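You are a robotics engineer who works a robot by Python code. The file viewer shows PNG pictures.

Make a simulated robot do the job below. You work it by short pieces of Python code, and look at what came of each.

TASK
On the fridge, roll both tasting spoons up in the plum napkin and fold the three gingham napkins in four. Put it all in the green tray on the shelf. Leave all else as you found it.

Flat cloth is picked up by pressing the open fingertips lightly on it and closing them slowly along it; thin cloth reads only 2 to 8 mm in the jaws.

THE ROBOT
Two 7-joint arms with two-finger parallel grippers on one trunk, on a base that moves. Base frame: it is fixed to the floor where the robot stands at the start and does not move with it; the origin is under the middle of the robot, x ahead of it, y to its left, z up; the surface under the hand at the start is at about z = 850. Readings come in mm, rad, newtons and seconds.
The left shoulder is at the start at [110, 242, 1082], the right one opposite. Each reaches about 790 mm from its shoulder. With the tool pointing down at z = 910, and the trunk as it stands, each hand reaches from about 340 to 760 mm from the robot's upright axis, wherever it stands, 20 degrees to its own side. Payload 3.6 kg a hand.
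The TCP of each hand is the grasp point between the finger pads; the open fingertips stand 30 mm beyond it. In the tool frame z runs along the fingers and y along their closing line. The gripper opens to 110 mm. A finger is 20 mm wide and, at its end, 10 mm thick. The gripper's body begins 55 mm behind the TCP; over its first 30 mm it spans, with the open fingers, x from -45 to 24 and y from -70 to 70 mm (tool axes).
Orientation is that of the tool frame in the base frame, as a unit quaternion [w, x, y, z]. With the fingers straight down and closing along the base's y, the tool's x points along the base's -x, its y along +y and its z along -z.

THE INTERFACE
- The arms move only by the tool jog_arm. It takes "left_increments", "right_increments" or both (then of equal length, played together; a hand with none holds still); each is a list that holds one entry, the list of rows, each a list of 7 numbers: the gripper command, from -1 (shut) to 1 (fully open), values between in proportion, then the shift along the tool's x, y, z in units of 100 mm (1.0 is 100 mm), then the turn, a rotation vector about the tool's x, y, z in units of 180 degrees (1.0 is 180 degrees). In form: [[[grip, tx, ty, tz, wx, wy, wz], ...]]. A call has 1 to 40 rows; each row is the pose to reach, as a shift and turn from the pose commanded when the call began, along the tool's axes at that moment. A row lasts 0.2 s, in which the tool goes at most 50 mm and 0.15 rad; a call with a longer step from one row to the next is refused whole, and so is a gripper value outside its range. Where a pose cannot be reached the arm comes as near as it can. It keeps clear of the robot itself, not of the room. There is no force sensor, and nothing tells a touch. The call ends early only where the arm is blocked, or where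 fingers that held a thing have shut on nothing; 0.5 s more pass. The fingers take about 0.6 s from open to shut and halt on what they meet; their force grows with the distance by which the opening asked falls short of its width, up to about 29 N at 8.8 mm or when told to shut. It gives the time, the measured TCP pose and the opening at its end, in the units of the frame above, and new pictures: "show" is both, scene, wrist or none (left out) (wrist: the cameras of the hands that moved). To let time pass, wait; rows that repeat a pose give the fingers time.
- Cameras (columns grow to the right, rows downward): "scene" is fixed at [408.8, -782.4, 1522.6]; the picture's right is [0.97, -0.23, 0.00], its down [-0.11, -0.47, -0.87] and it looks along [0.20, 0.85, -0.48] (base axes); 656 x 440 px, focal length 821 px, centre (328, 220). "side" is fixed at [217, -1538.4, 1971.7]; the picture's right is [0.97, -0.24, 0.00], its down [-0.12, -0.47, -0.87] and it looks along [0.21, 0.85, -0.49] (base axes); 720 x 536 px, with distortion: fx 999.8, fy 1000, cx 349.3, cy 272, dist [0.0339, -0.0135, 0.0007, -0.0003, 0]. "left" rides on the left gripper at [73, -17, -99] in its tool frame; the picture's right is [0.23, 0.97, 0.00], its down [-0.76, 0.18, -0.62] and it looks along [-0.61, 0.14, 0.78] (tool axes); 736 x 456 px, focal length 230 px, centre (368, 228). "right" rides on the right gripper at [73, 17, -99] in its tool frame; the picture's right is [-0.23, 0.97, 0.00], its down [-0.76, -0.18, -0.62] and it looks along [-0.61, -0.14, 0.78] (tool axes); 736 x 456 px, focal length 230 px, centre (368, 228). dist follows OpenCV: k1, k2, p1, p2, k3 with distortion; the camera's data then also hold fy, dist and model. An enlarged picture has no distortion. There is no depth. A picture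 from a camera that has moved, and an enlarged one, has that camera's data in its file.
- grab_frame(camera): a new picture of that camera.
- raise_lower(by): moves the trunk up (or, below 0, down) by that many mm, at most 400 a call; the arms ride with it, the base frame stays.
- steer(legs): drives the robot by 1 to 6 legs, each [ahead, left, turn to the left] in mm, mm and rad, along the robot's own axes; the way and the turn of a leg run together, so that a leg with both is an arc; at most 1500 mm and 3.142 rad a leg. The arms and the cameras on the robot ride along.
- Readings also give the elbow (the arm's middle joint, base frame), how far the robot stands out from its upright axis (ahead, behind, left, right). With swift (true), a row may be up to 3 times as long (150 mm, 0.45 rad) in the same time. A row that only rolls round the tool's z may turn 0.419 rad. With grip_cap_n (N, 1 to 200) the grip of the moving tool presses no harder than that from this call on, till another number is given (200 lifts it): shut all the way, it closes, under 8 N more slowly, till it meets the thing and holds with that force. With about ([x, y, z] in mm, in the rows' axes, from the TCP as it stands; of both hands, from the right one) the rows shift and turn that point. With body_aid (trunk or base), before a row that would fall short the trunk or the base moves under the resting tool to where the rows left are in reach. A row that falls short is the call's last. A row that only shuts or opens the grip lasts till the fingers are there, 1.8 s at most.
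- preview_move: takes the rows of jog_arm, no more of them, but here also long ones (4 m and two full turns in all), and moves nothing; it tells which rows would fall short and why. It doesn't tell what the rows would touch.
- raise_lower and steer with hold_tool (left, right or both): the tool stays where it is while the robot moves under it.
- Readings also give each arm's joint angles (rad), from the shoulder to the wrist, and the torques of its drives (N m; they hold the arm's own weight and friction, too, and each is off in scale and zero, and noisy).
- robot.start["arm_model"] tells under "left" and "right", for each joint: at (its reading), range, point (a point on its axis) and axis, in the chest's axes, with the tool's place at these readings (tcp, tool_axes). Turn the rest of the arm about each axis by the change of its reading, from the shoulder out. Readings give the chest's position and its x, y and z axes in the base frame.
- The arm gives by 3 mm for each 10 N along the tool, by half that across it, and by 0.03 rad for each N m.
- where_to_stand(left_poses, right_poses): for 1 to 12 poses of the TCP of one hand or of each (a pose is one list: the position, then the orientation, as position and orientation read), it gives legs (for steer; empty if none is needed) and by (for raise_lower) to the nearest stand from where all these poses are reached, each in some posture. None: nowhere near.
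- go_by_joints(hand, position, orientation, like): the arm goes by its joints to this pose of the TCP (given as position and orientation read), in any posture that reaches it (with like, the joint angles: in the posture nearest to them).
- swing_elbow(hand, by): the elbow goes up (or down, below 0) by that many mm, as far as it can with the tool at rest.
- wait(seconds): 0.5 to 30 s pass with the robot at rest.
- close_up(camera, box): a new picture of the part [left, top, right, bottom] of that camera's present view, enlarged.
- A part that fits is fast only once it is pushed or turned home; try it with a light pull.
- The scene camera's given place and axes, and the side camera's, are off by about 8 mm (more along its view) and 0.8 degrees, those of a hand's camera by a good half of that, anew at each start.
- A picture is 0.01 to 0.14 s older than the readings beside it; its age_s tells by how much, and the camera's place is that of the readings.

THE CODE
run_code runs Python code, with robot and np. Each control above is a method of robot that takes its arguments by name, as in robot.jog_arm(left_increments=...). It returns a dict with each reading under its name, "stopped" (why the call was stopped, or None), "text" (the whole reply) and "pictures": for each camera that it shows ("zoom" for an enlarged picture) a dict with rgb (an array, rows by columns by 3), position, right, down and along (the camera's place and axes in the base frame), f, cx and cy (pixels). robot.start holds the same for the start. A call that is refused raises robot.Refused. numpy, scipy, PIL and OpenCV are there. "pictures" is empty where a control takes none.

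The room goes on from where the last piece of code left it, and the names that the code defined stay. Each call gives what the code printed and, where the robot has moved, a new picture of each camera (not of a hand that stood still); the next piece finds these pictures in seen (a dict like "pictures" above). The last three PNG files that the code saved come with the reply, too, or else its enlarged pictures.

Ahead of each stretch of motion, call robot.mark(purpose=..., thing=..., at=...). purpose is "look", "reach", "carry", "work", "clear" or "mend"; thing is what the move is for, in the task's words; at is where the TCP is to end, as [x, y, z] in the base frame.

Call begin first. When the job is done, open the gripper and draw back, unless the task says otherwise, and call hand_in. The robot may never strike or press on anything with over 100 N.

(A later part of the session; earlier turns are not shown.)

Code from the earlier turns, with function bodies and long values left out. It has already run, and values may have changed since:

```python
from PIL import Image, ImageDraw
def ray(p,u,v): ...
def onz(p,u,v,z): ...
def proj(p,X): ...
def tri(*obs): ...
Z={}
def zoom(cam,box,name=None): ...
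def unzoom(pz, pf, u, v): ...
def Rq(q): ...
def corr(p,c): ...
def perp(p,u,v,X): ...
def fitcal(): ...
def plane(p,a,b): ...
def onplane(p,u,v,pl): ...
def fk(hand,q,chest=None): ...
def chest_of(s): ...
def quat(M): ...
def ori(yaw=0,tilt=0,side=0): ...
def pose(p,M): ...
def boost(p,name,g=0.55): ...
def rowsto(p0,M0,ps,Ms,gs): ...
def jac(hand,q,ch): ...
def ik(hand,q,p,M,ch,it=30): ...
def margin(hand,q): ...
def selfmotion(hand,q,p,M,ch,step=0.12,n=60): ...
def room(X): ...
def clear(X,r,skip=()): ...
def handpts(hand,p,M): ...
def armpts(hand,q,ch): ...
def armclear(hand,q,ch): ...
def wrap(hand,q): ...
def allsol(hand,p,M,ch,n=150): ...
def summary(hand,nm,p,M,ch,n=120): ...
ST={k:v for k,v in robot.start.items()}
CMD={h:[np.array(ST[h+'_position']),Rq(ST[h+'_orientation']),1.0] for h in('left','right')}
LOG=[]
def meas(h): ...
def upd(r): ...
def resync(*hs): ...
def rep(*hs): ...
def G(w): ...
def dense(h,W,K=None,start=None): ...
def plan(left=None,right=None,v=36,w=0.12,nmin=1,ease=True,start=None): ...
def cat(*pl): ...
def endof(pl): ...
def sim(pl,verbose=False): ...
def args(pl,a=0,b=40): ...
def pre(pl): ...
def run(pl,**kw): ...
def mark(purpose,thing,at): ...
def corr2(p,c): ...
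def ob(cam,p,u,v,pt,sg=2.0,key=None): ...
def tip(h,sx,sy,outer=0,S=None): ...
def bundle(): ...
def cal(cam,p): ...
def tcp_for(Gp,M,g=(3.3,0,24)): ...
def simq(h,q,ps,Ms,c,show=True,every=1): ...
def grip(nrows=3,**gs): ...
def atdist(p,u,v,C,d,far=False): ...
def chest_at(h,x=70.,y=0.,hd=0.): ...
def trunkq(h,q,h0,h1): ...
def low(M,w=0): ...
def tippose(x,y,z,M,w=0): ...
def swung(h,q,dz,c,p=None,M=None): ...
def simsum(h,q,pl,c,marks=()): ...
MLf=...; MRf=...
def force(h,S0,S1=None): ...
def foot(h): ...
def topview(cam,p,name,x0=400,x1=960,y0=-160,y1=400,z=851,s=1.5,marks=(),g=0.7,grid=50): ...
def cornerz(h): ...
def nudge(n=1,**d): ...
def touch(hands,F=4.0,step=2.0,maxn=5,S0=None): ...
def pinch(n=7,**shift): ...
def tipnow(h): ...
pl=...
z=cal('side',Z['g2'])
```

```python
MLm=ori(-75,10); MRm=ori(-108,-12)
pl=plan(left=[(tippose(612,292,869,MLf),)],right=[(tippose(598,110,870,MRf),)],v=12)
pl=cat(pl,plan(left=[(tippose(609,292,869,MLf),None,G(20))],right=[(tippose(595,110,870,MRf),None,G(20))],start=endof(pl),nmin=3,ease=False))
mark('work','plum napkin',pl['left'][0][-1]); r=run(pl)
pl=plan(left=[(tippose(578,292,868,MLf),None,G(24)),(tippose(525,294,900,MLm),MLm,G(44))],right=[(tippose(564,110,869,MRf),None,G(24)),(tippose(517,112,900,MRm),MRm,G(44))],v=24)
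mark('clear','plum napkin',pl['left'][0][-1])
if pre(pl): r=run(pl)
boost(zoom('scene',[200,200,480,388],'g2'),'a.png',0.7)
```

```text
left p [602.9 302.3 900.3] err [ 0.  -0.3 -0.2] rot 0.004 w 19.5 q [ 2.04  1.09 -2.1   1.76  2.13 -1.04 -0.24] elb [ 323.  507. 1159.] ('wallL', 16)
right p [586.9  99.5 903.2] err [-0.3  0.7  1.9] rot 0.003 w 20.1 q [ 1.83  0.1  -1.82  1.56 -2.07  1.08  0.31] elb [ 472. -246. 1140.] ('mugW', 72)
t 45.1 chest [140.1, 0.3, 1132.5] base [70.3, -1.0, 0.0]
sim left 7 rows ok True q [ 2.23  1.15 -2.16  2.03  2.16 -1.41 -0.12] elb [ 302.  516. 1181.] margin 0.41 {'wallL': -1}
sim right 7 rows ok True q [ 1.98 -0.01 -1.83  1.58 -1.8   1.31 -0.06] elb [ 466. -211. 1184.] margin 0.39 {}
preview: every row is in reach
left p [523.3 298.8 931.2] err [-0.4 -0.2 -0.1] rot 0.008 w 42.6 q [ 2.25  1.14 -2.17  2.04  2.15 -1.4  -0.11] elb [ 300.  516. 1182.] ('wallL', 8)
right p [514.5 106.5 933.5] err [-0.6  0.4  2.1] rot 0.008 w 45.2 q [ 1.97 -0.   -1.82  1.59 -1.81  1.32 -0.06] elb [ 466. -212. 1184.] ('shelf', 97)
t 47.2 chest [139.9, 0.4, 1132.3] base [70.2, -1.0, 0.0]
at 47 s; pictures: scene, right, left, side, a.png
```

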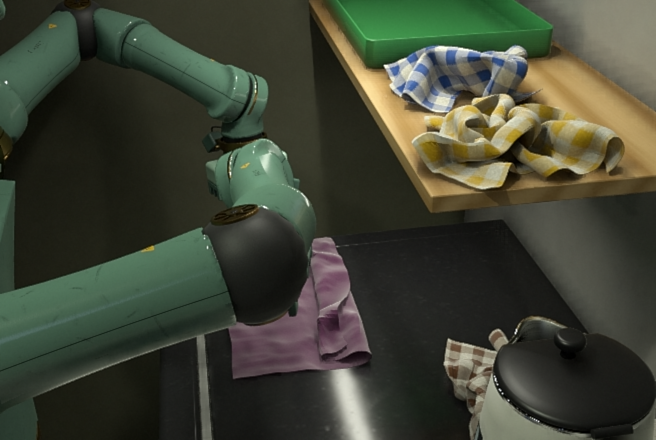

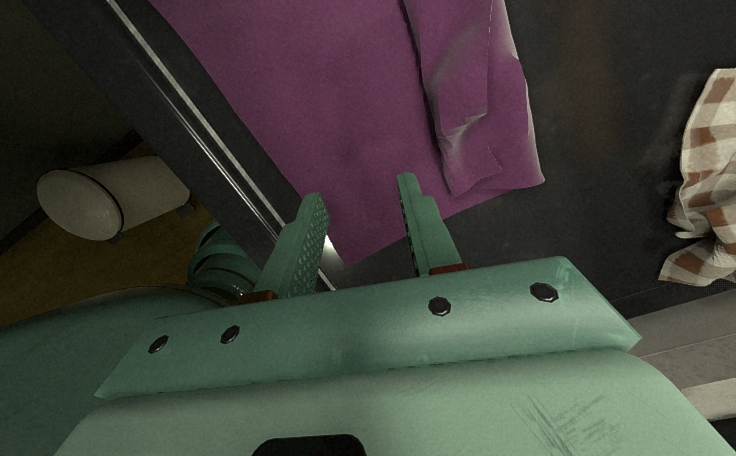

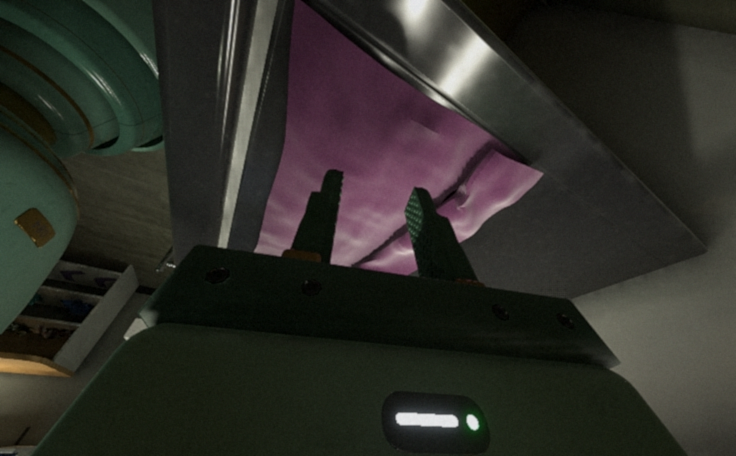

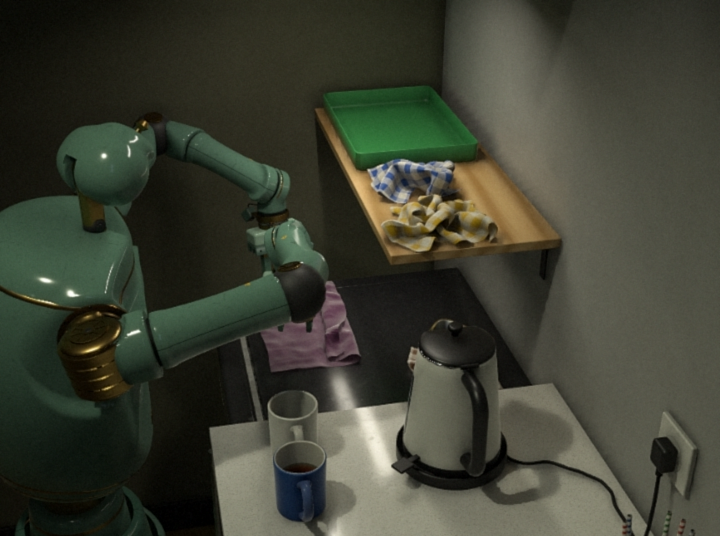

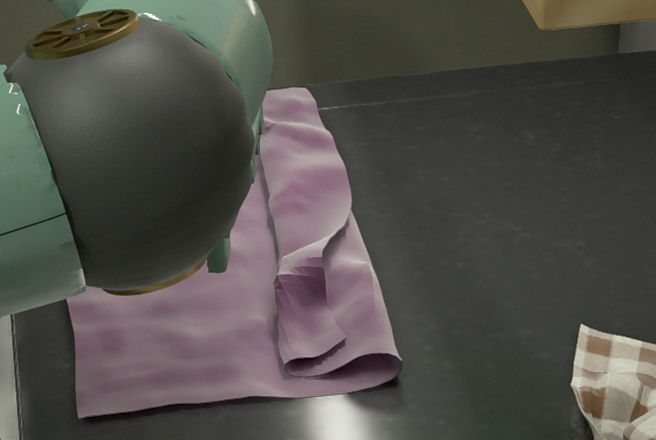

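```python
def pre(pl,lim=4):
    c=chest_of(ST); ok=True
    for h in pl:
        q=np.array(ST[h+'_joint angles']); ps,Ms=pl[h][:2]; worst={}; mm=(9,0)
        for i,(p,M) in enumerate(zip(ps,Ms)):
            q=simq(h,q,[p],[M],c,False); X,r=armpts(h,q,c)
            for k,d in clear(X,r).items():
                if d<worst.get(k,(999,))[0]: worst[k]=(round(d),i)
            m=margin(h,q)
            if m.min()<mm[0]: mm=(round(float(m.min()),2),int(m.argmin())+1,i)
        print('sim',h,len(ps),'margin',mm,{k:v for k,v in worst.items() if v[0]<45},'end q',q.round(2),'elb',fk(h,q,c)[2][3].round())
        if min(v[0] for v in worst.values())<lim: ok=False
    t=robot.preview_move(**args(pl))['text']
    if not t.startswith('every'): print('preview:',t); ok=False
    if not ok: print('NOT RUN')
    return ok
a=topview('right',seen['right'],None,400,700,20,400,z=848,s=2)
b=topview('left',seen['left'],None,400,700,20,400,z=846,s=2)
Image.fromarray(np.hstack([a,b])).save('a.png')
topview('scene',Z['g2'],'b.png',400,700,20,400,z=848,s=2)
print(ST['left_joint torques'],[l['left_joint torques'] for l in LOG[-3:]])
```

```text
[11.09, -4.37, 6.65, -0.58, 0.02, 0.14, -0.04] [[14.34, -2.23, 6.47, -0.26, 0.03, 0.19, -0.03], [13.8, -2.07, 6.89, -0.01, 0.04, 0.32, -0.03], [11.09, -4.37, 6.65, -0.58, 0.02, 0.14, -0.04]]
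at 47 s; pictures: a.png, b.png
```

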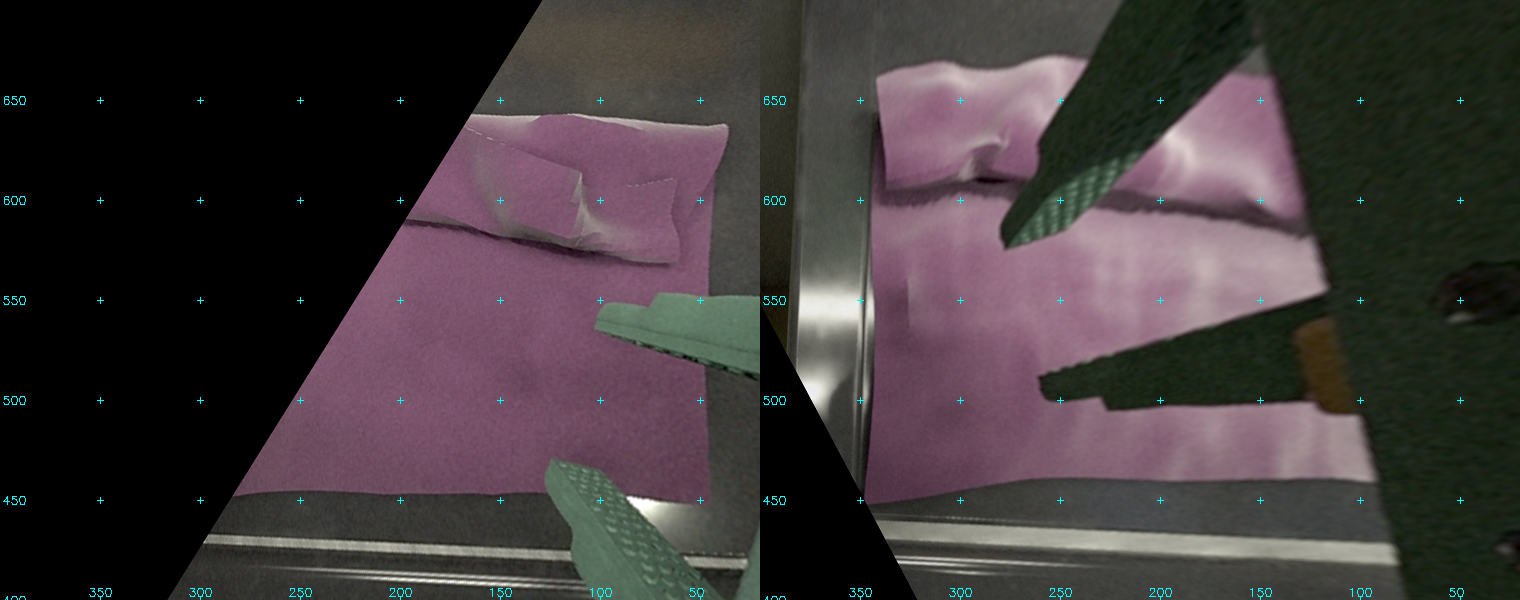

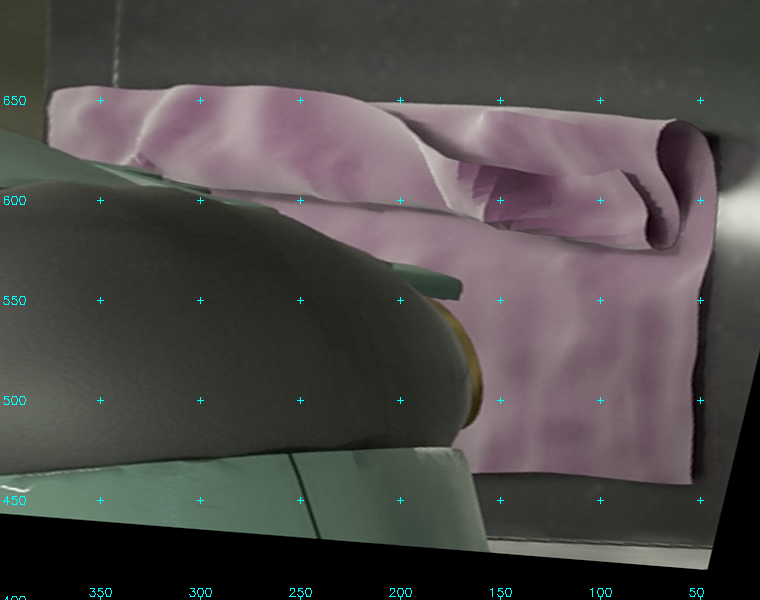

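```python
resync('right')
c=chest_of(ST)
MLn=ori(-88,0); MRn=ori(-100,-18); W0=30
qL=swung('left',np.array(ST['left_joint angles']),50,c); print(qL.round(2),fk('left',qL,c)[2][3])
p1=plan(left=[(tippose(488,282,878,MLn),MLn,G(W0)),(tippose(478,278,852,MLn),)],right=[(tippose(484,112,880,MRn),MRn,G(W0)),(tippose(474,114,856,MRn),)],v=26)
MLe=ori(-86,8,4); MRe=ori(-104,-25,6)
p2=plan(left=[(tippose(500,278,882,MLn),),(tippose(560,277,895,MLn),),(tippose(620,275,878,MLe),MLe),(tippose(700,272,866,MLe),)],right=[(tippose(495,114,885,MRn),),(tippose(553,113,899,MRn),),(tippose(612,111,882,MRe),MRe),(tippose(690,108,870,MRe),)],start=endof(p1))
for h,q in(('left',qL),('right',np.array(ST['right_joint angles']))):
    for p in(p1,p2): q=simsum(h,q,p,c)
```

```text
[ 2.51  1.01 -2.53  2.03  2.21 -1.17 -0.25] [ 307.36   498.213 1230.875]
   left 5 bad 0 margin (np.float64(0.06), 3, 4) {'wallL': (29, 0)} end q [ 2.37  0.93 -2.51  2.19  1.94 -1.2  -0.12] elb [ 337.  483. 1221.]
   left 9 bad 0 margin (np.float64(0.07), 3, 0) {'shelf': (13, 8), 'wallL': (42, 0), 'tray': (42, 8)} end q [ 2.02  0.6  -2.21  1.2   2.41 -1.27 -0.73] elb [ 426.  398. 1178.]
   right 5 bad 0 margin (np.float64(0.43), 2, 0) {} end q [ 1.87  0.05 -1.86  1.78 -1.96  1.15  0.05] elb [ 471. -230. 1150.]
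   right 9 bad 0 margin (np.float64(0.36), 2, 8) {'shelf': (34, 8)} end q [ 1.77 -0.04 -1.78  0.98 -1.72  1.11 -0.61] elb [ 470. -201. 1121.]
at 47 s; pictures: none, as the robot has not moved
```

```python
mark('reach','plum napkin',p1['left'][0][-1])
r=robot.swing_elbow(hand='left',by=40); upd(r); rep('left')
if pre(p1):
    r=run(p1)
    a=topview('left',zoom('left',[260,80,520,260]),None,420,540,220,340,z=846,s=4,marks=foot('left'),grid=20)
    b=topview('right',zoom('right',[250,90,520,290]),None,420,540,50,170,z=850,s=4,marks=foot('right'),grid=20)
    Image.fromarray(np.hstack([a,b])).save('a.png')
```

```text
left p [523.2 298.3 930.7] err [-0.5 -0.7 -0.6] rot 0.005 w 42.6 q [ 2.46  1.06 -2.45  2.04  2.18 -1.23 -0.2 ] elb [ 305.  504. 1218.] ('wallL', 19)
t 48.1 chest [140.0, 0.2, 1131.9] base [70.2, -1.0, 0.0]
sim left 5 margin (0.07, 3, 4) {'wallL': (25, 0)} end q [ 2.36  0.94 -2.5   2.2   1.94 -1.21 -0.12] elb [ 337.  483. 1219.]
sim right 5 margin (0.43, 2, 0) {} end q [ 1.87  0.05 -1.86  1.78 -1.96  1.15  0.05] elb [ 471. -230. 1150.]
left p [478.1 277.2 881.9] err [ 0.1 -0.8 -0.1] rot 0.003 w 30.4 q [ 2.15  1.06 -2.22  2.2   1.94 -1.43 -0.04] elb [ 327.  502. 1176.] ('wallL', 21)
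right p [472.1 104.8 887.2] err [-0.3 -0.1 -0.4] rot 0.005 w 30.0 q [ 1.88  0.05 -1.86  1.78 -1.96  1.15  0.05] elb [ 471. -229. 1152.] ('fridge', 81)
t 49.6 chest [140.2, 0.2, 1131.7] base [70.2, -1.0, 0.0]
at 50 s; pictures: scene, right, left, side, a.png
```

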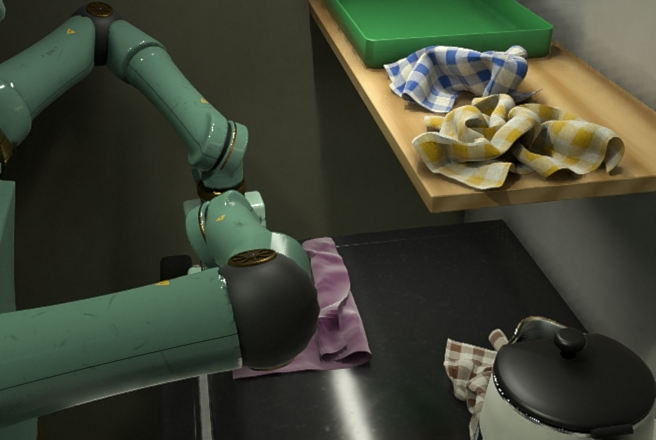

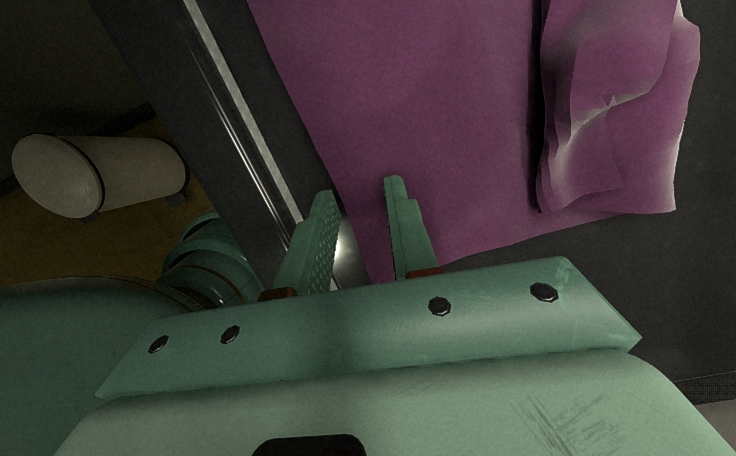

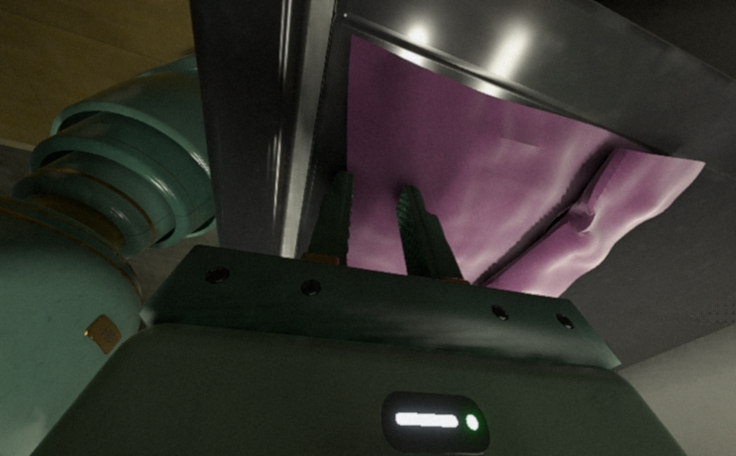

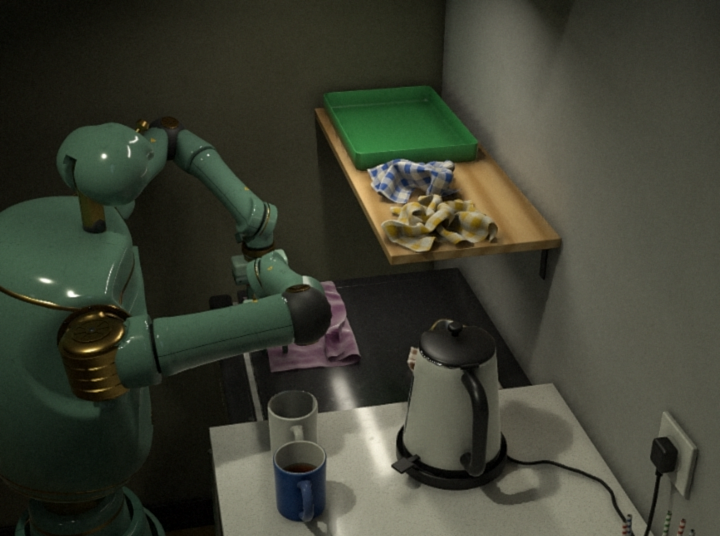

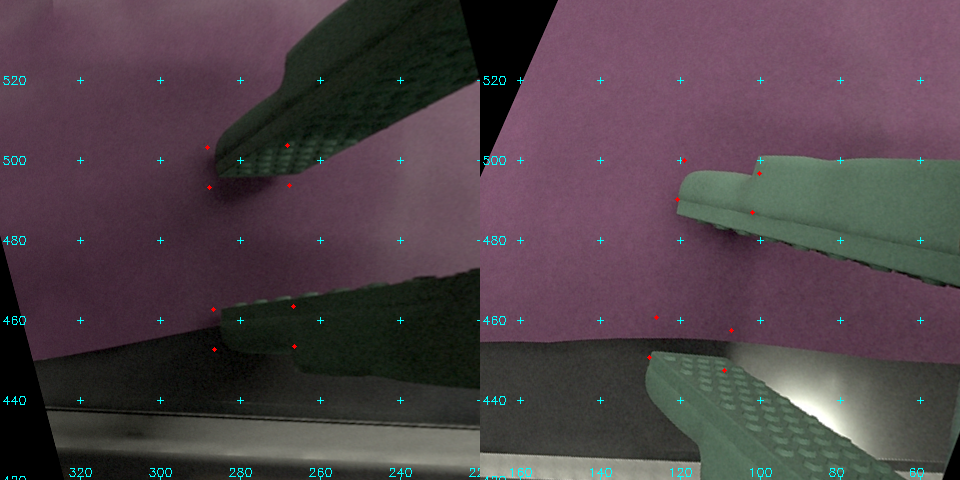

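```python
S0=dict(ST)
nudge(2,left=[4.5,0,-5],right=[4.5,0,-4.5])
for h in('left','right'): print(h,round(cornerz(h),1),force(h,S0).round(1))
act=[h for h in('left','right') if force(h,S0)[2]<3.5]
if act: touch(act,F=3.5,step=1.5,S0=S0,maxn=4)
mark('work','plum napkin',CMD['left'][0])
r=pinch(n=5,left=[5,0,0],right=[5,-1,0])
for h in('left','right'): print(h,round(cornerz(h),1),force(h,S0).round(1))
boost(zoom('left',[260,60,560,260]),'a.png',0.6); boost(zoom('right',[220,90,520,290]),'b.png',0.6)
```

```text
left 848.4 [-2.1  1.5  6.3]
right 851.3 [ 0.3 -1.6  1.7]
right cmd corner 850.0 meas 849.8 F [ 0.4 -2.4  1.4] dtau [-0.4  -1.01  0.05  0.14 -0.09 -0.16  0.01]
right cmd corner 848.5 meas 849.4 F [-0.4 -1.7  4.5] dtau [-1.24 -0.54 -1.22  0.04 -0.22 -0.11  0.04]
left p [486.7 277.4 878. ] err [-0.8 -0.6  1. ] rot 0.003 w 0.0 q [ 2.09  1.06 -2.15  2.16  1.95 -1.45 -0.05] elb [ 330.  501. 1166.] ('wallL', 22)
right p [481.1 104.1 880.9] err [-0.8  0.2  0.8] rot 0.003 w 1.7 q [ 1.86  0.05 -1.87  1.75 -1.95  1.14  0.03] elb [ 472. -231. 1146.] ('fridge', 74)
t 52.7 chest [140.0, -0.0, 1131.1] base [70.2, -1.0, 0.0]
left 848.0 [-0.9 -0.2  3.5]
right 849.3 [-0.3 -0.4  3.8]
at 53 s; pictures: scene, right, left, side, a.png, b.png
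```

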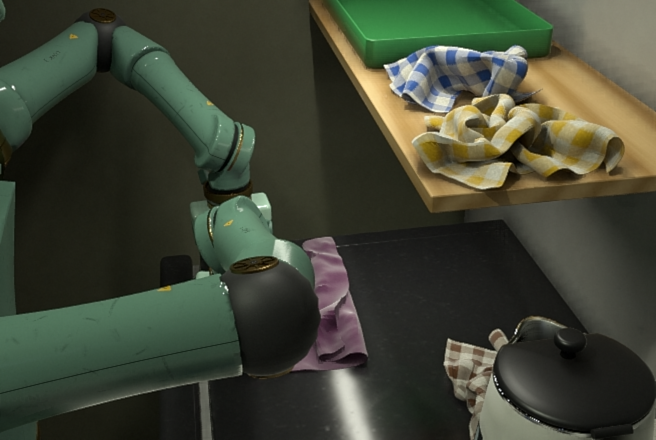

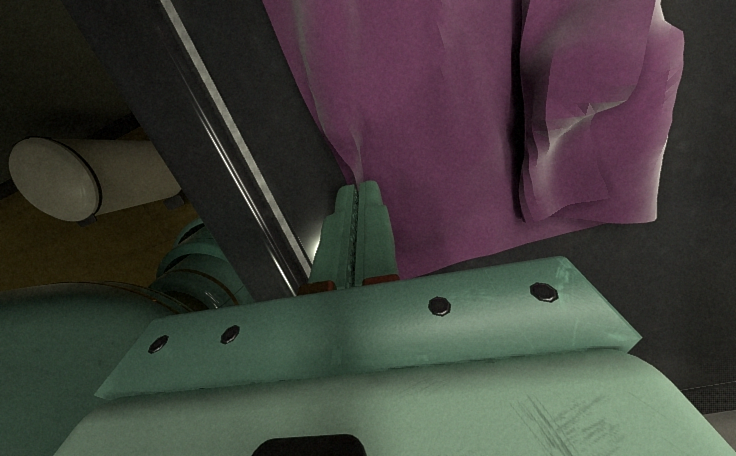

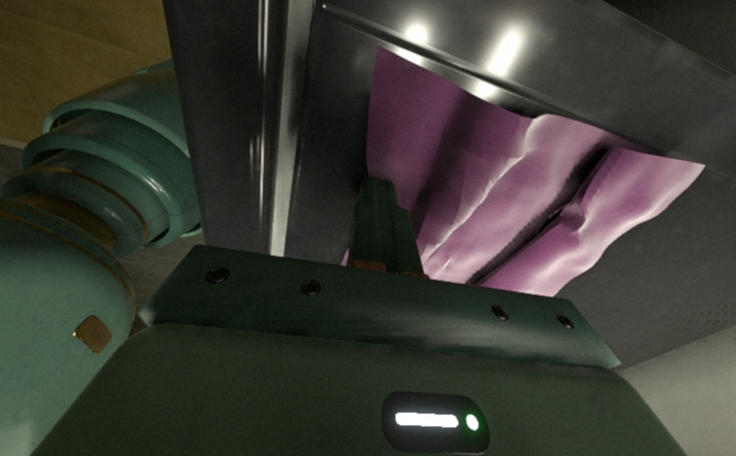

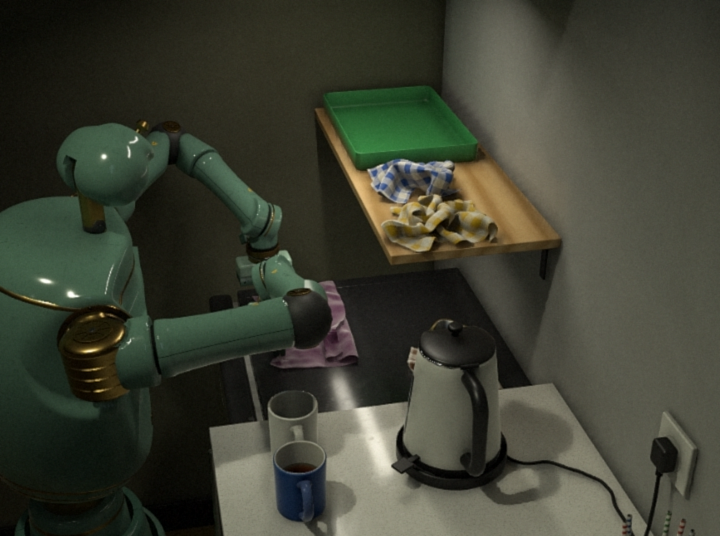

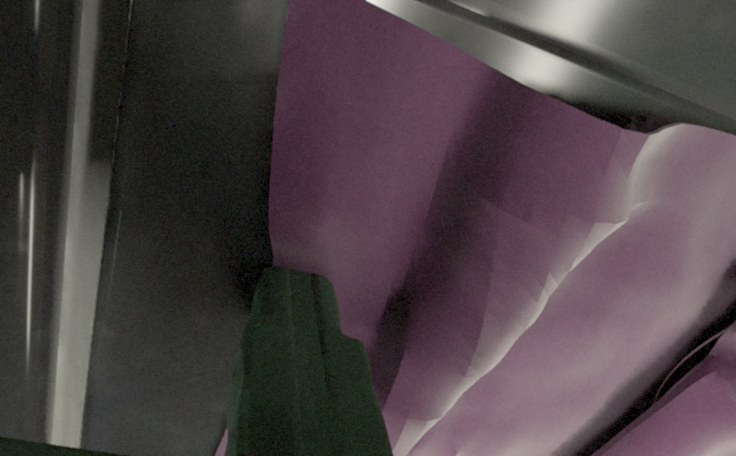

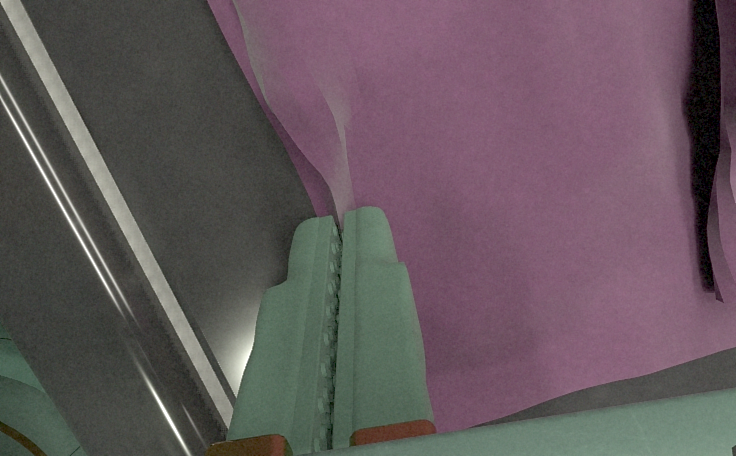

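```python
pL,ML=meas('left'); print('finger height diff (far-near) at 40 mm',(ML@[0,40,0])[2])
mark('mend','plum napkin',pL)
MLn=ori(-88,-12,-0.6)
pl=plan(left=[(tippose(482,278,847.2,ori(-88,0)),ori(-88,0),G(36))],nmin=3,ease=False)
pl=cat(pl,plan(left=[(tippose(486,278,851,ori(-88,-6)),ori(-88,-6),G(36)),(tippose(487,278,851,MLn,36),MLn,G(36))],start=endof(pl),nmin=3))
if pre(pl):
    r=run(pl)
    topview('left',zoom('left',[260,80,520,260]),'a.png',420,580,220,380,z=848,s=4,marks=foot('left'),grid=20)
```

```text
finger height diff (far-near) at 40 mm -0.002079920963003407
sim left 7 margin (0.34, 4, 3) {'wallL': (20, 2)} end q [ 2.14  0.87 -2.22  2.15  1.99 -1.6   0.16] elb [ 369.  466. 1188.]
left p [488.1 271.3 882.4] err [ 0.6 -0.5 -0.3] rot 0.004 w 36.0 q [ 2.14  0.87 -2.22  2.15  1.99 -1.61  0.17] elb [ 370.  466. 1188.] ('wallL', 56)
t 54.4 chest [140.4, -0.0, 1131.0] base [70.2, -1.0, 0.0]
at 54 s; pictures: scene, left, side, a.png
```

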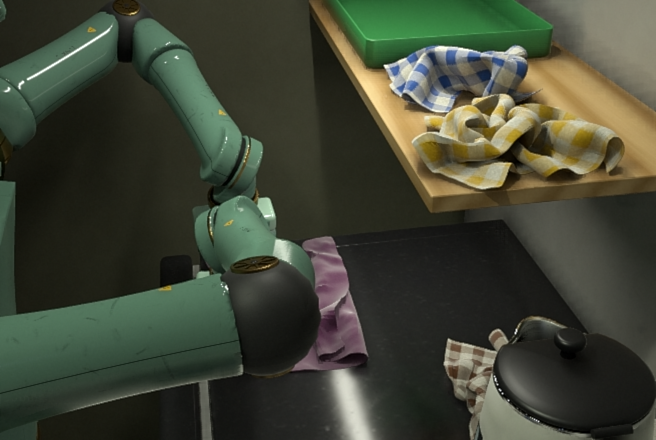

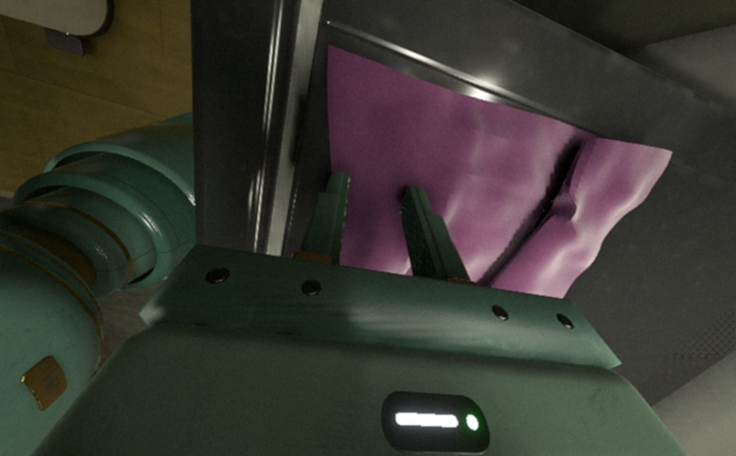

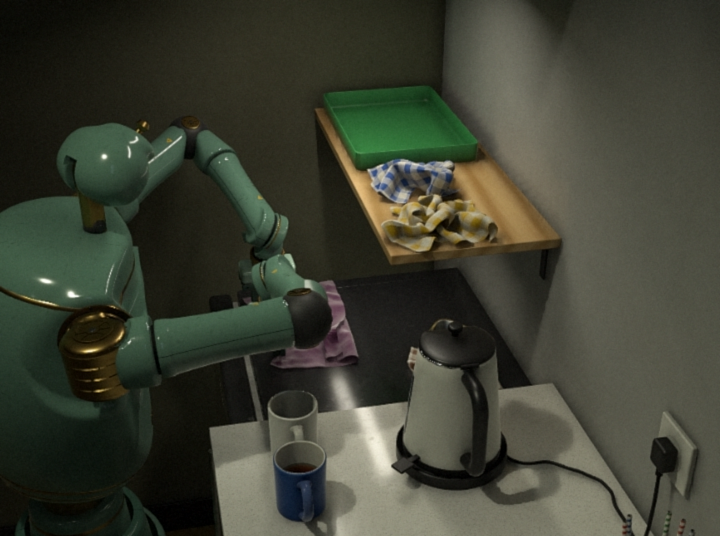

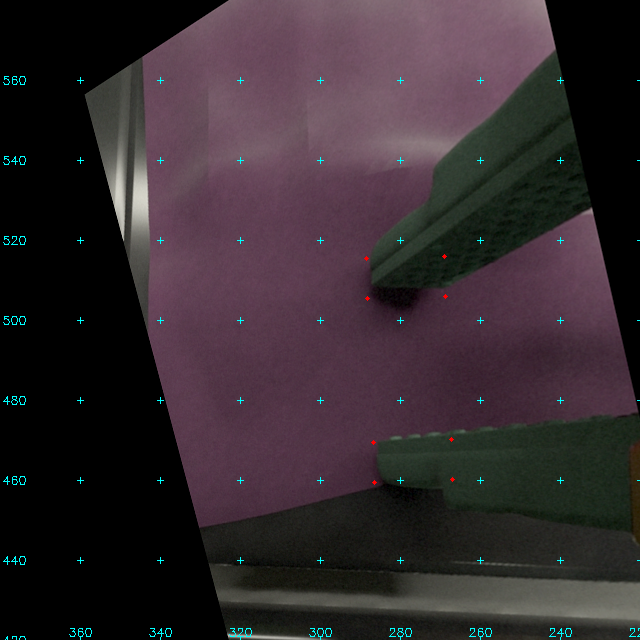

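```python
S0=dict(ST)
nudge(1,left=[-1,0,-4]); print(cornerz('left'),force('left',S0))
if force('left',S0)[2]<6: touch(['left'],F=6,step=1.3,S0=S0,maxn=4)
r=pinch(n=6,left=[0,0,0]); print(cornerz('left'),force('left',S0))
boost(zoom('left',[260,60,560,260]),'a.png',0.6)
```

```text
847.7269236731383 [-0.908  1.708  5.14 ]
left cmd corner 845.7 meas 847.5 F [-2.3  3.1 10.2] dtau [-3.13 -0.42 -0.82 -0.02 -0.12  0.47 -0.01]
left p [486.3 270.6 879.3] err [-0.2 -1.2  1.9] rot 0.006 w 2.0 q [ 2.13  0.88 -2.22  2.16  1.97 -1.6   0.17] elb [ 370.  466. 1186.] ('wallL', 55)
t 62.9 chest [140.0, -0.0, 1131.1] base [70.3, -1.0, 0.0]
847.831200281774 [-0.195  1.556  7.518]
at 63 s; pictures: scene, left, side, a.png
```

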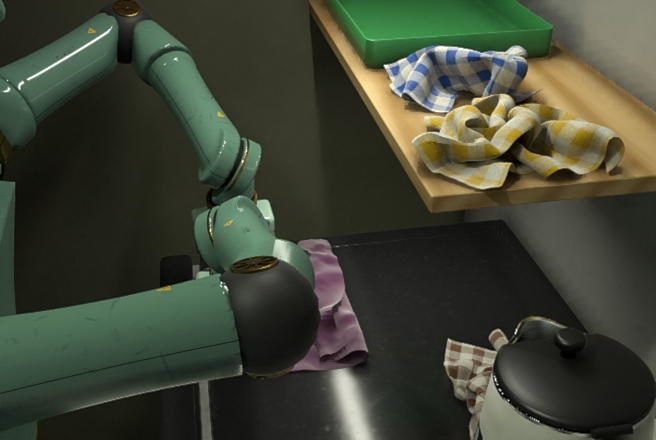

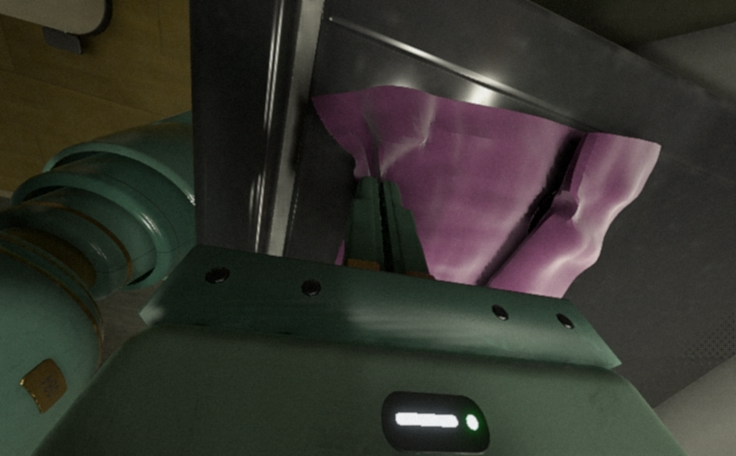

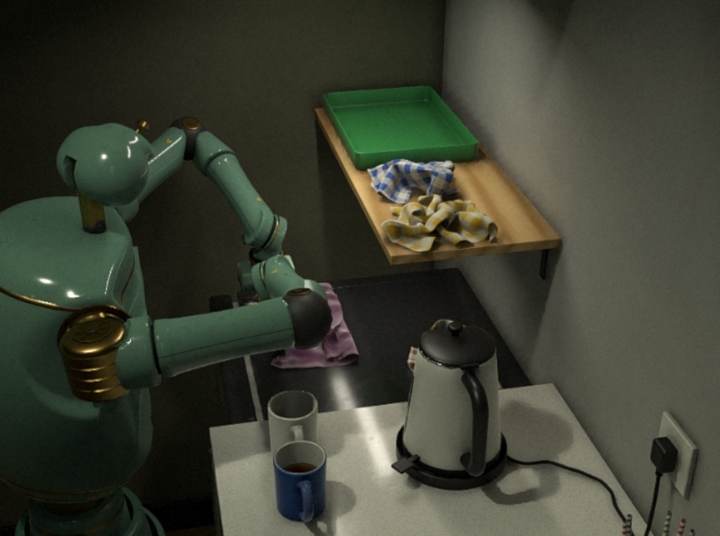

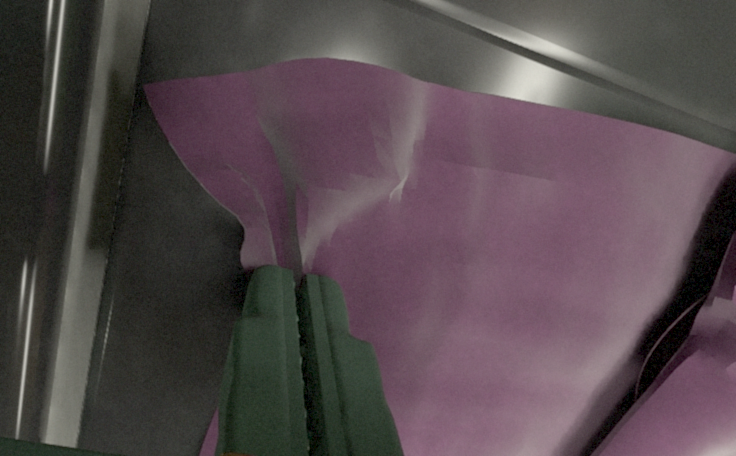

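```python
print(tipnow('left'),tipnow('right'))
MLe=ori(-86,17,3); MRe=ori(-104,-25,4)
p2=plan(left=[(tippose(500,278,884,MLn),),(tippose(562,277,902,ori(-88,0)),ori(-88,0)),(tippose(628,275,882,MLe),MLe),(tippose(708,273,866,MLe),)],right=[(tippose(496,114,885,MRn),),(tippose(552,112,902,MRn),),(tippose(612,110,884,MRe),MRe),(tippose(686,107,868,MRe),)],v=26)
mark('work','plum napkin',p2['left'][0][-1])
if pre(p2):
    r=run(p2)
    boost(zoom('left',[60,40,500,300]),'a.png',0.6); boost(zoom('right',[60,20,500,290]),'b.png',0.6); boost(zoom('scene',[280,260,480,394],'g2'),'c.png',0.6)
```

```text
[486.    278.    848.066] [483.5  113.   851.59]
sim left 12 margin (0.35, 3, 0) {'shelf': (22, 8), 'wallL': (40, 6)} end q [ 1.83  0.68 -1.86  1.09  2.4  -1.41 -0.78] elb [ 419.  416. 1134.]
sim right 12 margin (0.37, 2, 11) {'shelf': (35, 9)} end q [ 1.76 -0.04 -1.77  0.97 -1.69  1.13 -0.66] elb [ 470. -202. 1118.]
left p [706.6 282.  898.3] err [0.8 0.4 0.2] rot 0.004 w 2.0 q [ 1.82  0.68 -1.84  1.09  2.38 -1.42 -0.77] elb [ 419.  417. 1133.] ('shelf', 24)
right p [680.5  95.1 899.4] err [-0.4 -0.1 -0.6] rot 0.006 w 1.7 q [ 1.76 -0.03 -1.76  0.97 -1.7   1.13 -0.66] elb [ 470. -203. 1117.] ('shelf', 35)
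t 66.3 chest [140.1, 0.1, 1132.1] base [70.3, -1.0, 0.0]
at 66 s; pictures: scene, right, left, side, a.png, b.png, c.png
```

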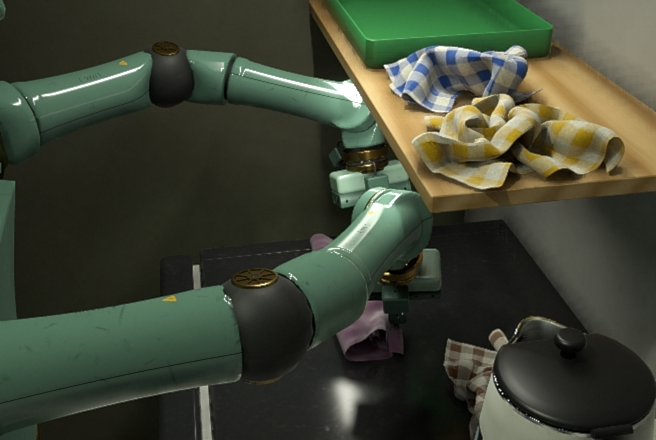

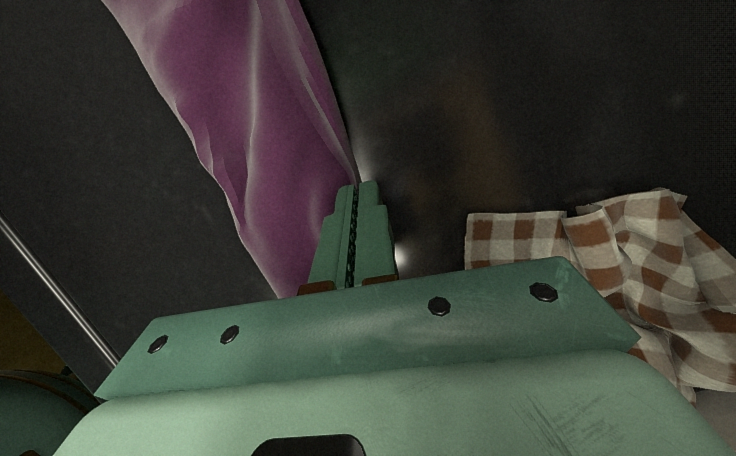

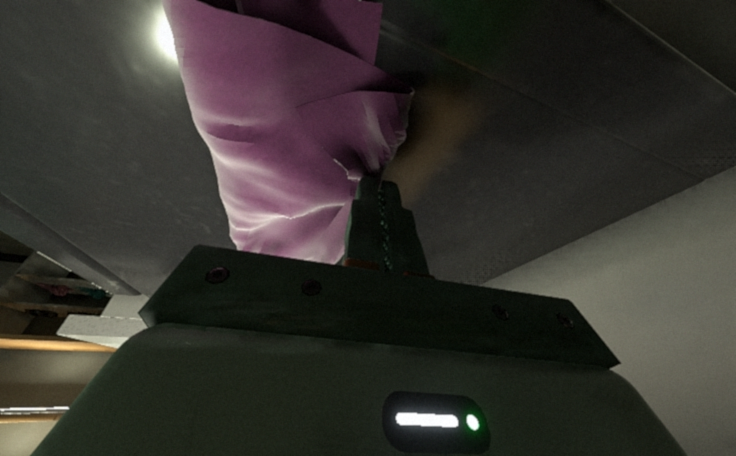

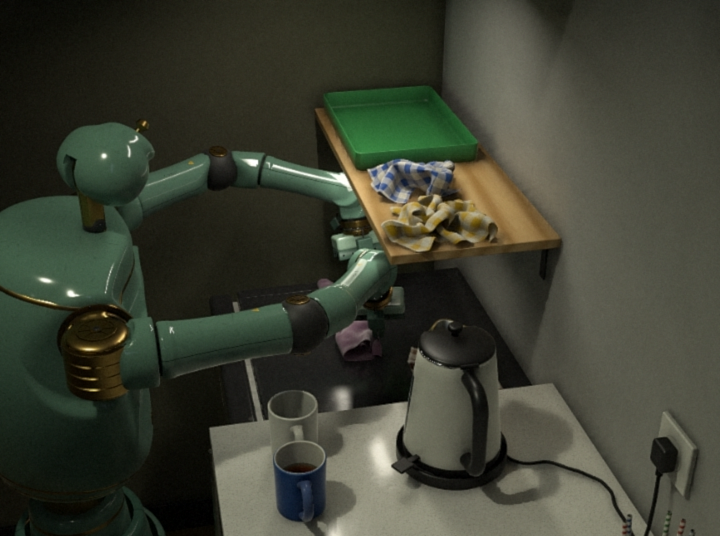

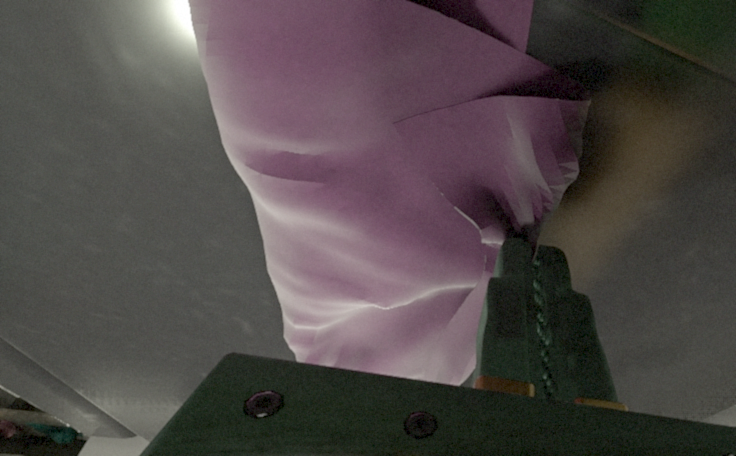

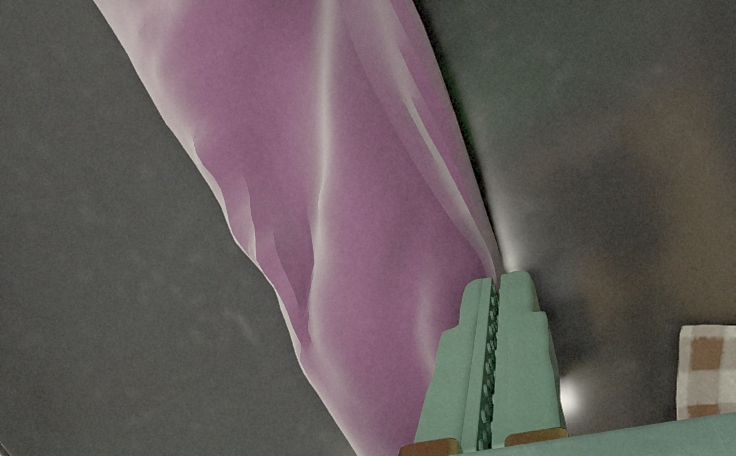

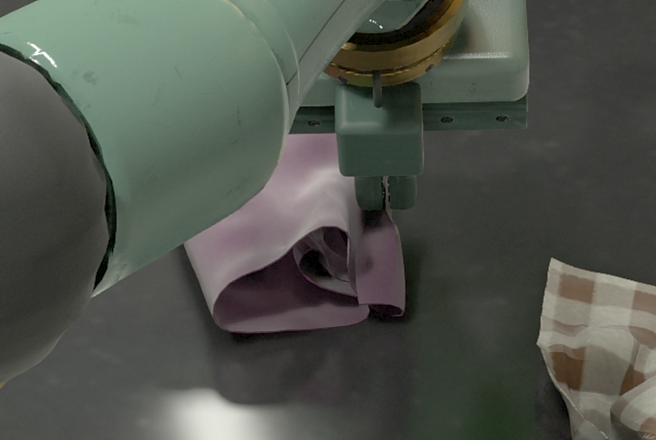

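```python
a=topview('right',seen['right'],None,560,760,20,400,z=858,s=2,marks=[tipnow('right')])
b=topview('left',seen['left'],None,560,760,20,400,z=856,s=2,marks=[tipnow('left')])
Image.fromarray(np.vstack([a,b])).save('a.png')
boost(zoom('scene',[325,300,425,370],'g2'),'b.png',0.55)
boost(zoom('left',[150,0,450,190]),'c.png',0.55)
z=cal('scene',Z['g2'])
```

```text
at 66 s; pictures: a.png, b.png, c.png
```

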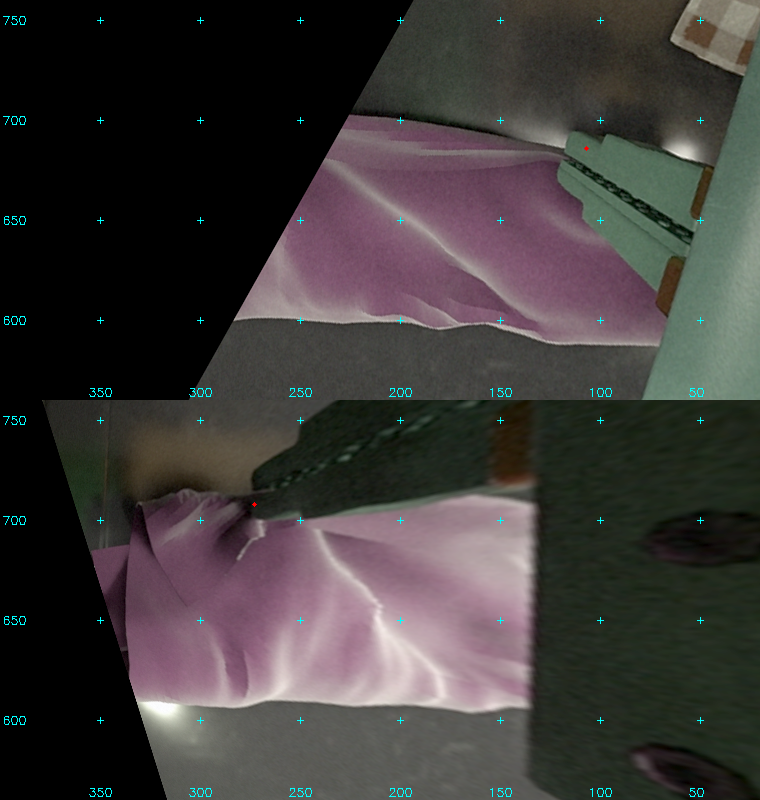

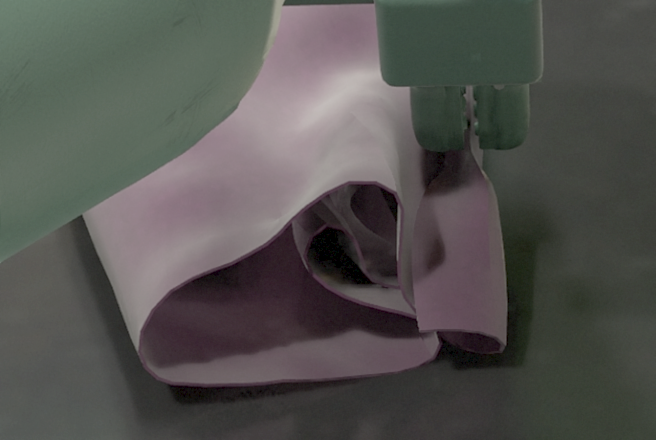

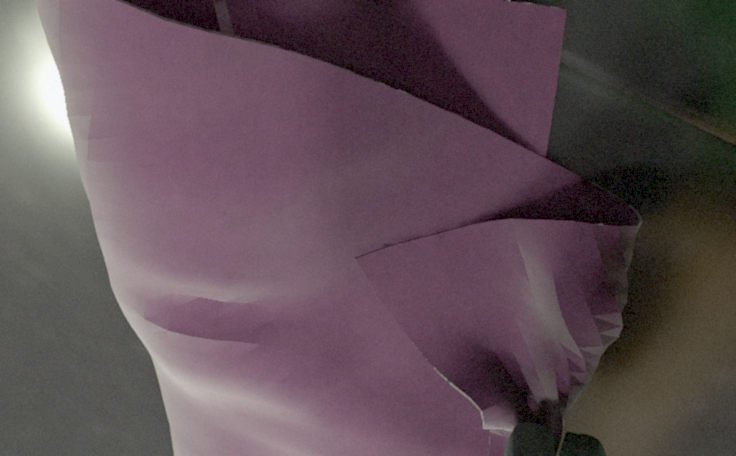

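```python
def tp(x,y,z,M): return np.array([x,y,z],float)-M@[0,0,30]
c=chest_of(ST)
ML1=ori(-86,14,18); MR1=ori(-102,-22,16); ML2=ori(-88,0,0); MR2=ori(-96,-12,0)
p1=plan(left=[(tp(655,272,902,ML1),ML1),(tp(585,268,935,ori(-87,4,10)),ori(-87,4,10)),(tp(505,255,915,ML2),ML2),(tp(450,228,905,ML2),)],right=[(tp(638,106,902,MR1),MR1),(tp(575,102,932,ori(-98,-16,10)),ori(-98,-16,10)),(tp(501,89,914,MR2),MR2),(tp(447,62,906,MR2),)],v=26)
qs={}
for h in('left','right'): qs[h]=simsum(h,np.array(ST[h+'_joint angles']),p1,c)
e=endof(p1); H=180
for h in qs:
    q=qs[h]
    for k,hh in enumerate(np.linspace(45,H,6)[1:]): q=simq(h,q,[e[h][0]+[0,0,hh-45]],[e[h][1]],chest_at(hh),False)
    qs[h]=q; e[h]=(e[h][0]+[0,0,H-45],e[h][1],-1)
c2=chest_at(H)
p2=plan(left=[(tp(460,228,1120,ML2),)],right=[(tp(457,62,1122,MR2),)],start=e)
ML3=ori(-88,0,45); MR3=ori(-96,-12,45)
p3=plan(left=[(tp(530,228,1112,ML2),ori(-88,0,15)),(tp(630,228,1030,ML3),ori(-88,0,40)),(tp(715,228,920,ML3),ML3)],right=[(tp(527,62,1112,MR2),ori(-96,-12,15)),(tp(627,62,1030,MR3),ori(-96,-12,40)),(tp(712,62,920,MR3),MR3)],start=endof(p2))
for h in qs:
    q=simsum(h,qs[h],p2,c2); q=simsum(h,q,p3,c2)
```

```text
left 13 bad 0 margin (np.float64(0.18), 4, 12) {'shelf': (23, 1), 'wallL': (33, 3)} end q [ 2.25  0.97 -2.13  2.33  2.1  -1.52  0.18] elb [ 342.  484. 1206.]
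   right 13 bad 0 margin (np.float64(0.4), 2, 0) {'shelf': (34, 0)} end q [ 2.04  0.15 -1.84  1.96 -1.82  1.26 -0.04] elb [ 463. -261. 1202.]
   left 4 bad 0 margin (np.float64(0.42), 3, 0) {} end q [ 2.22  0.83 -2.11  2.01  2.41 -1.63 -0.03] elb [ 289.  456. 1389.]
   left 12 bad 0 margin (np.float64(0.47), 3, 0) {'shelf': (29, 6)} end q [ 1.5   0.55 -2.08  1.37  0.83 -0.81  0.19] elb [ 373.  383. 1228.]
   right 4 bad 0 margin (np.float64(0.55), 2, 0) {} end q [ 1.99  0.15 -1.8   1.67 -1.58  1.38 -0.43] elb [ 387. -262. 1381.]
   right 12 bad 0 margin (np.float64(0.16), 2, 11) {'shelf': (28, 6)} end q [ 1.47 -0.24 -2.26  0.8  -2.39  0.83  0.07] elb [ 389. -146. 1212.]
at 66 s; pictures: none, as the robot has not moved
```

```python
mark('mend','plum napkin',p1['left'][0][-1])
if pre(p1):
    r=run(p1)
    boost(zoom('scene',[180,200,480,400],'g2'),'a.png',0.6)
```

```text
sim left 13 margin (0.18, 4, 12) {'shelf': (23, 1), 'wallL': (33, 3)} end q [ 2.25  0.97 -2.13  2.33  2.1  -1.52  0.18] elb [ 342.  484. 1206.]
sim right 13 margin (0.4, 2, 0) {'shelf': (34, 0)} end q [ 2.04  0.15 -1.84  1.96 -1.82  1.26 -0.04] elb [ 463. -261. 1202.]
left p [450.3 228.8 934.5] err [ 0.3  0.8 -0.5] rot 0.006 w 2.0 q [ 2.25  0.97 -2.13  2.34  2.09 -1.52  0.19] elb [ 341.  485. 1206.] ('wallL', 37)
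right p [446.6  55.5 934.9] err [ 0.3 -0.3 -0.4] rot 0.004 w 1.7 q [ 2.03  0.15 -1.83  1.96 -1.83  1.27 -0.04] elb [ 463. -261. 1201.] ('kettle', 89)
t 69.4 chest [139.9, 0.1, 1132.6] base [70.3, -1.0, 0.0]
at 69 s; pictures: scene, right, left, side, a.png
```

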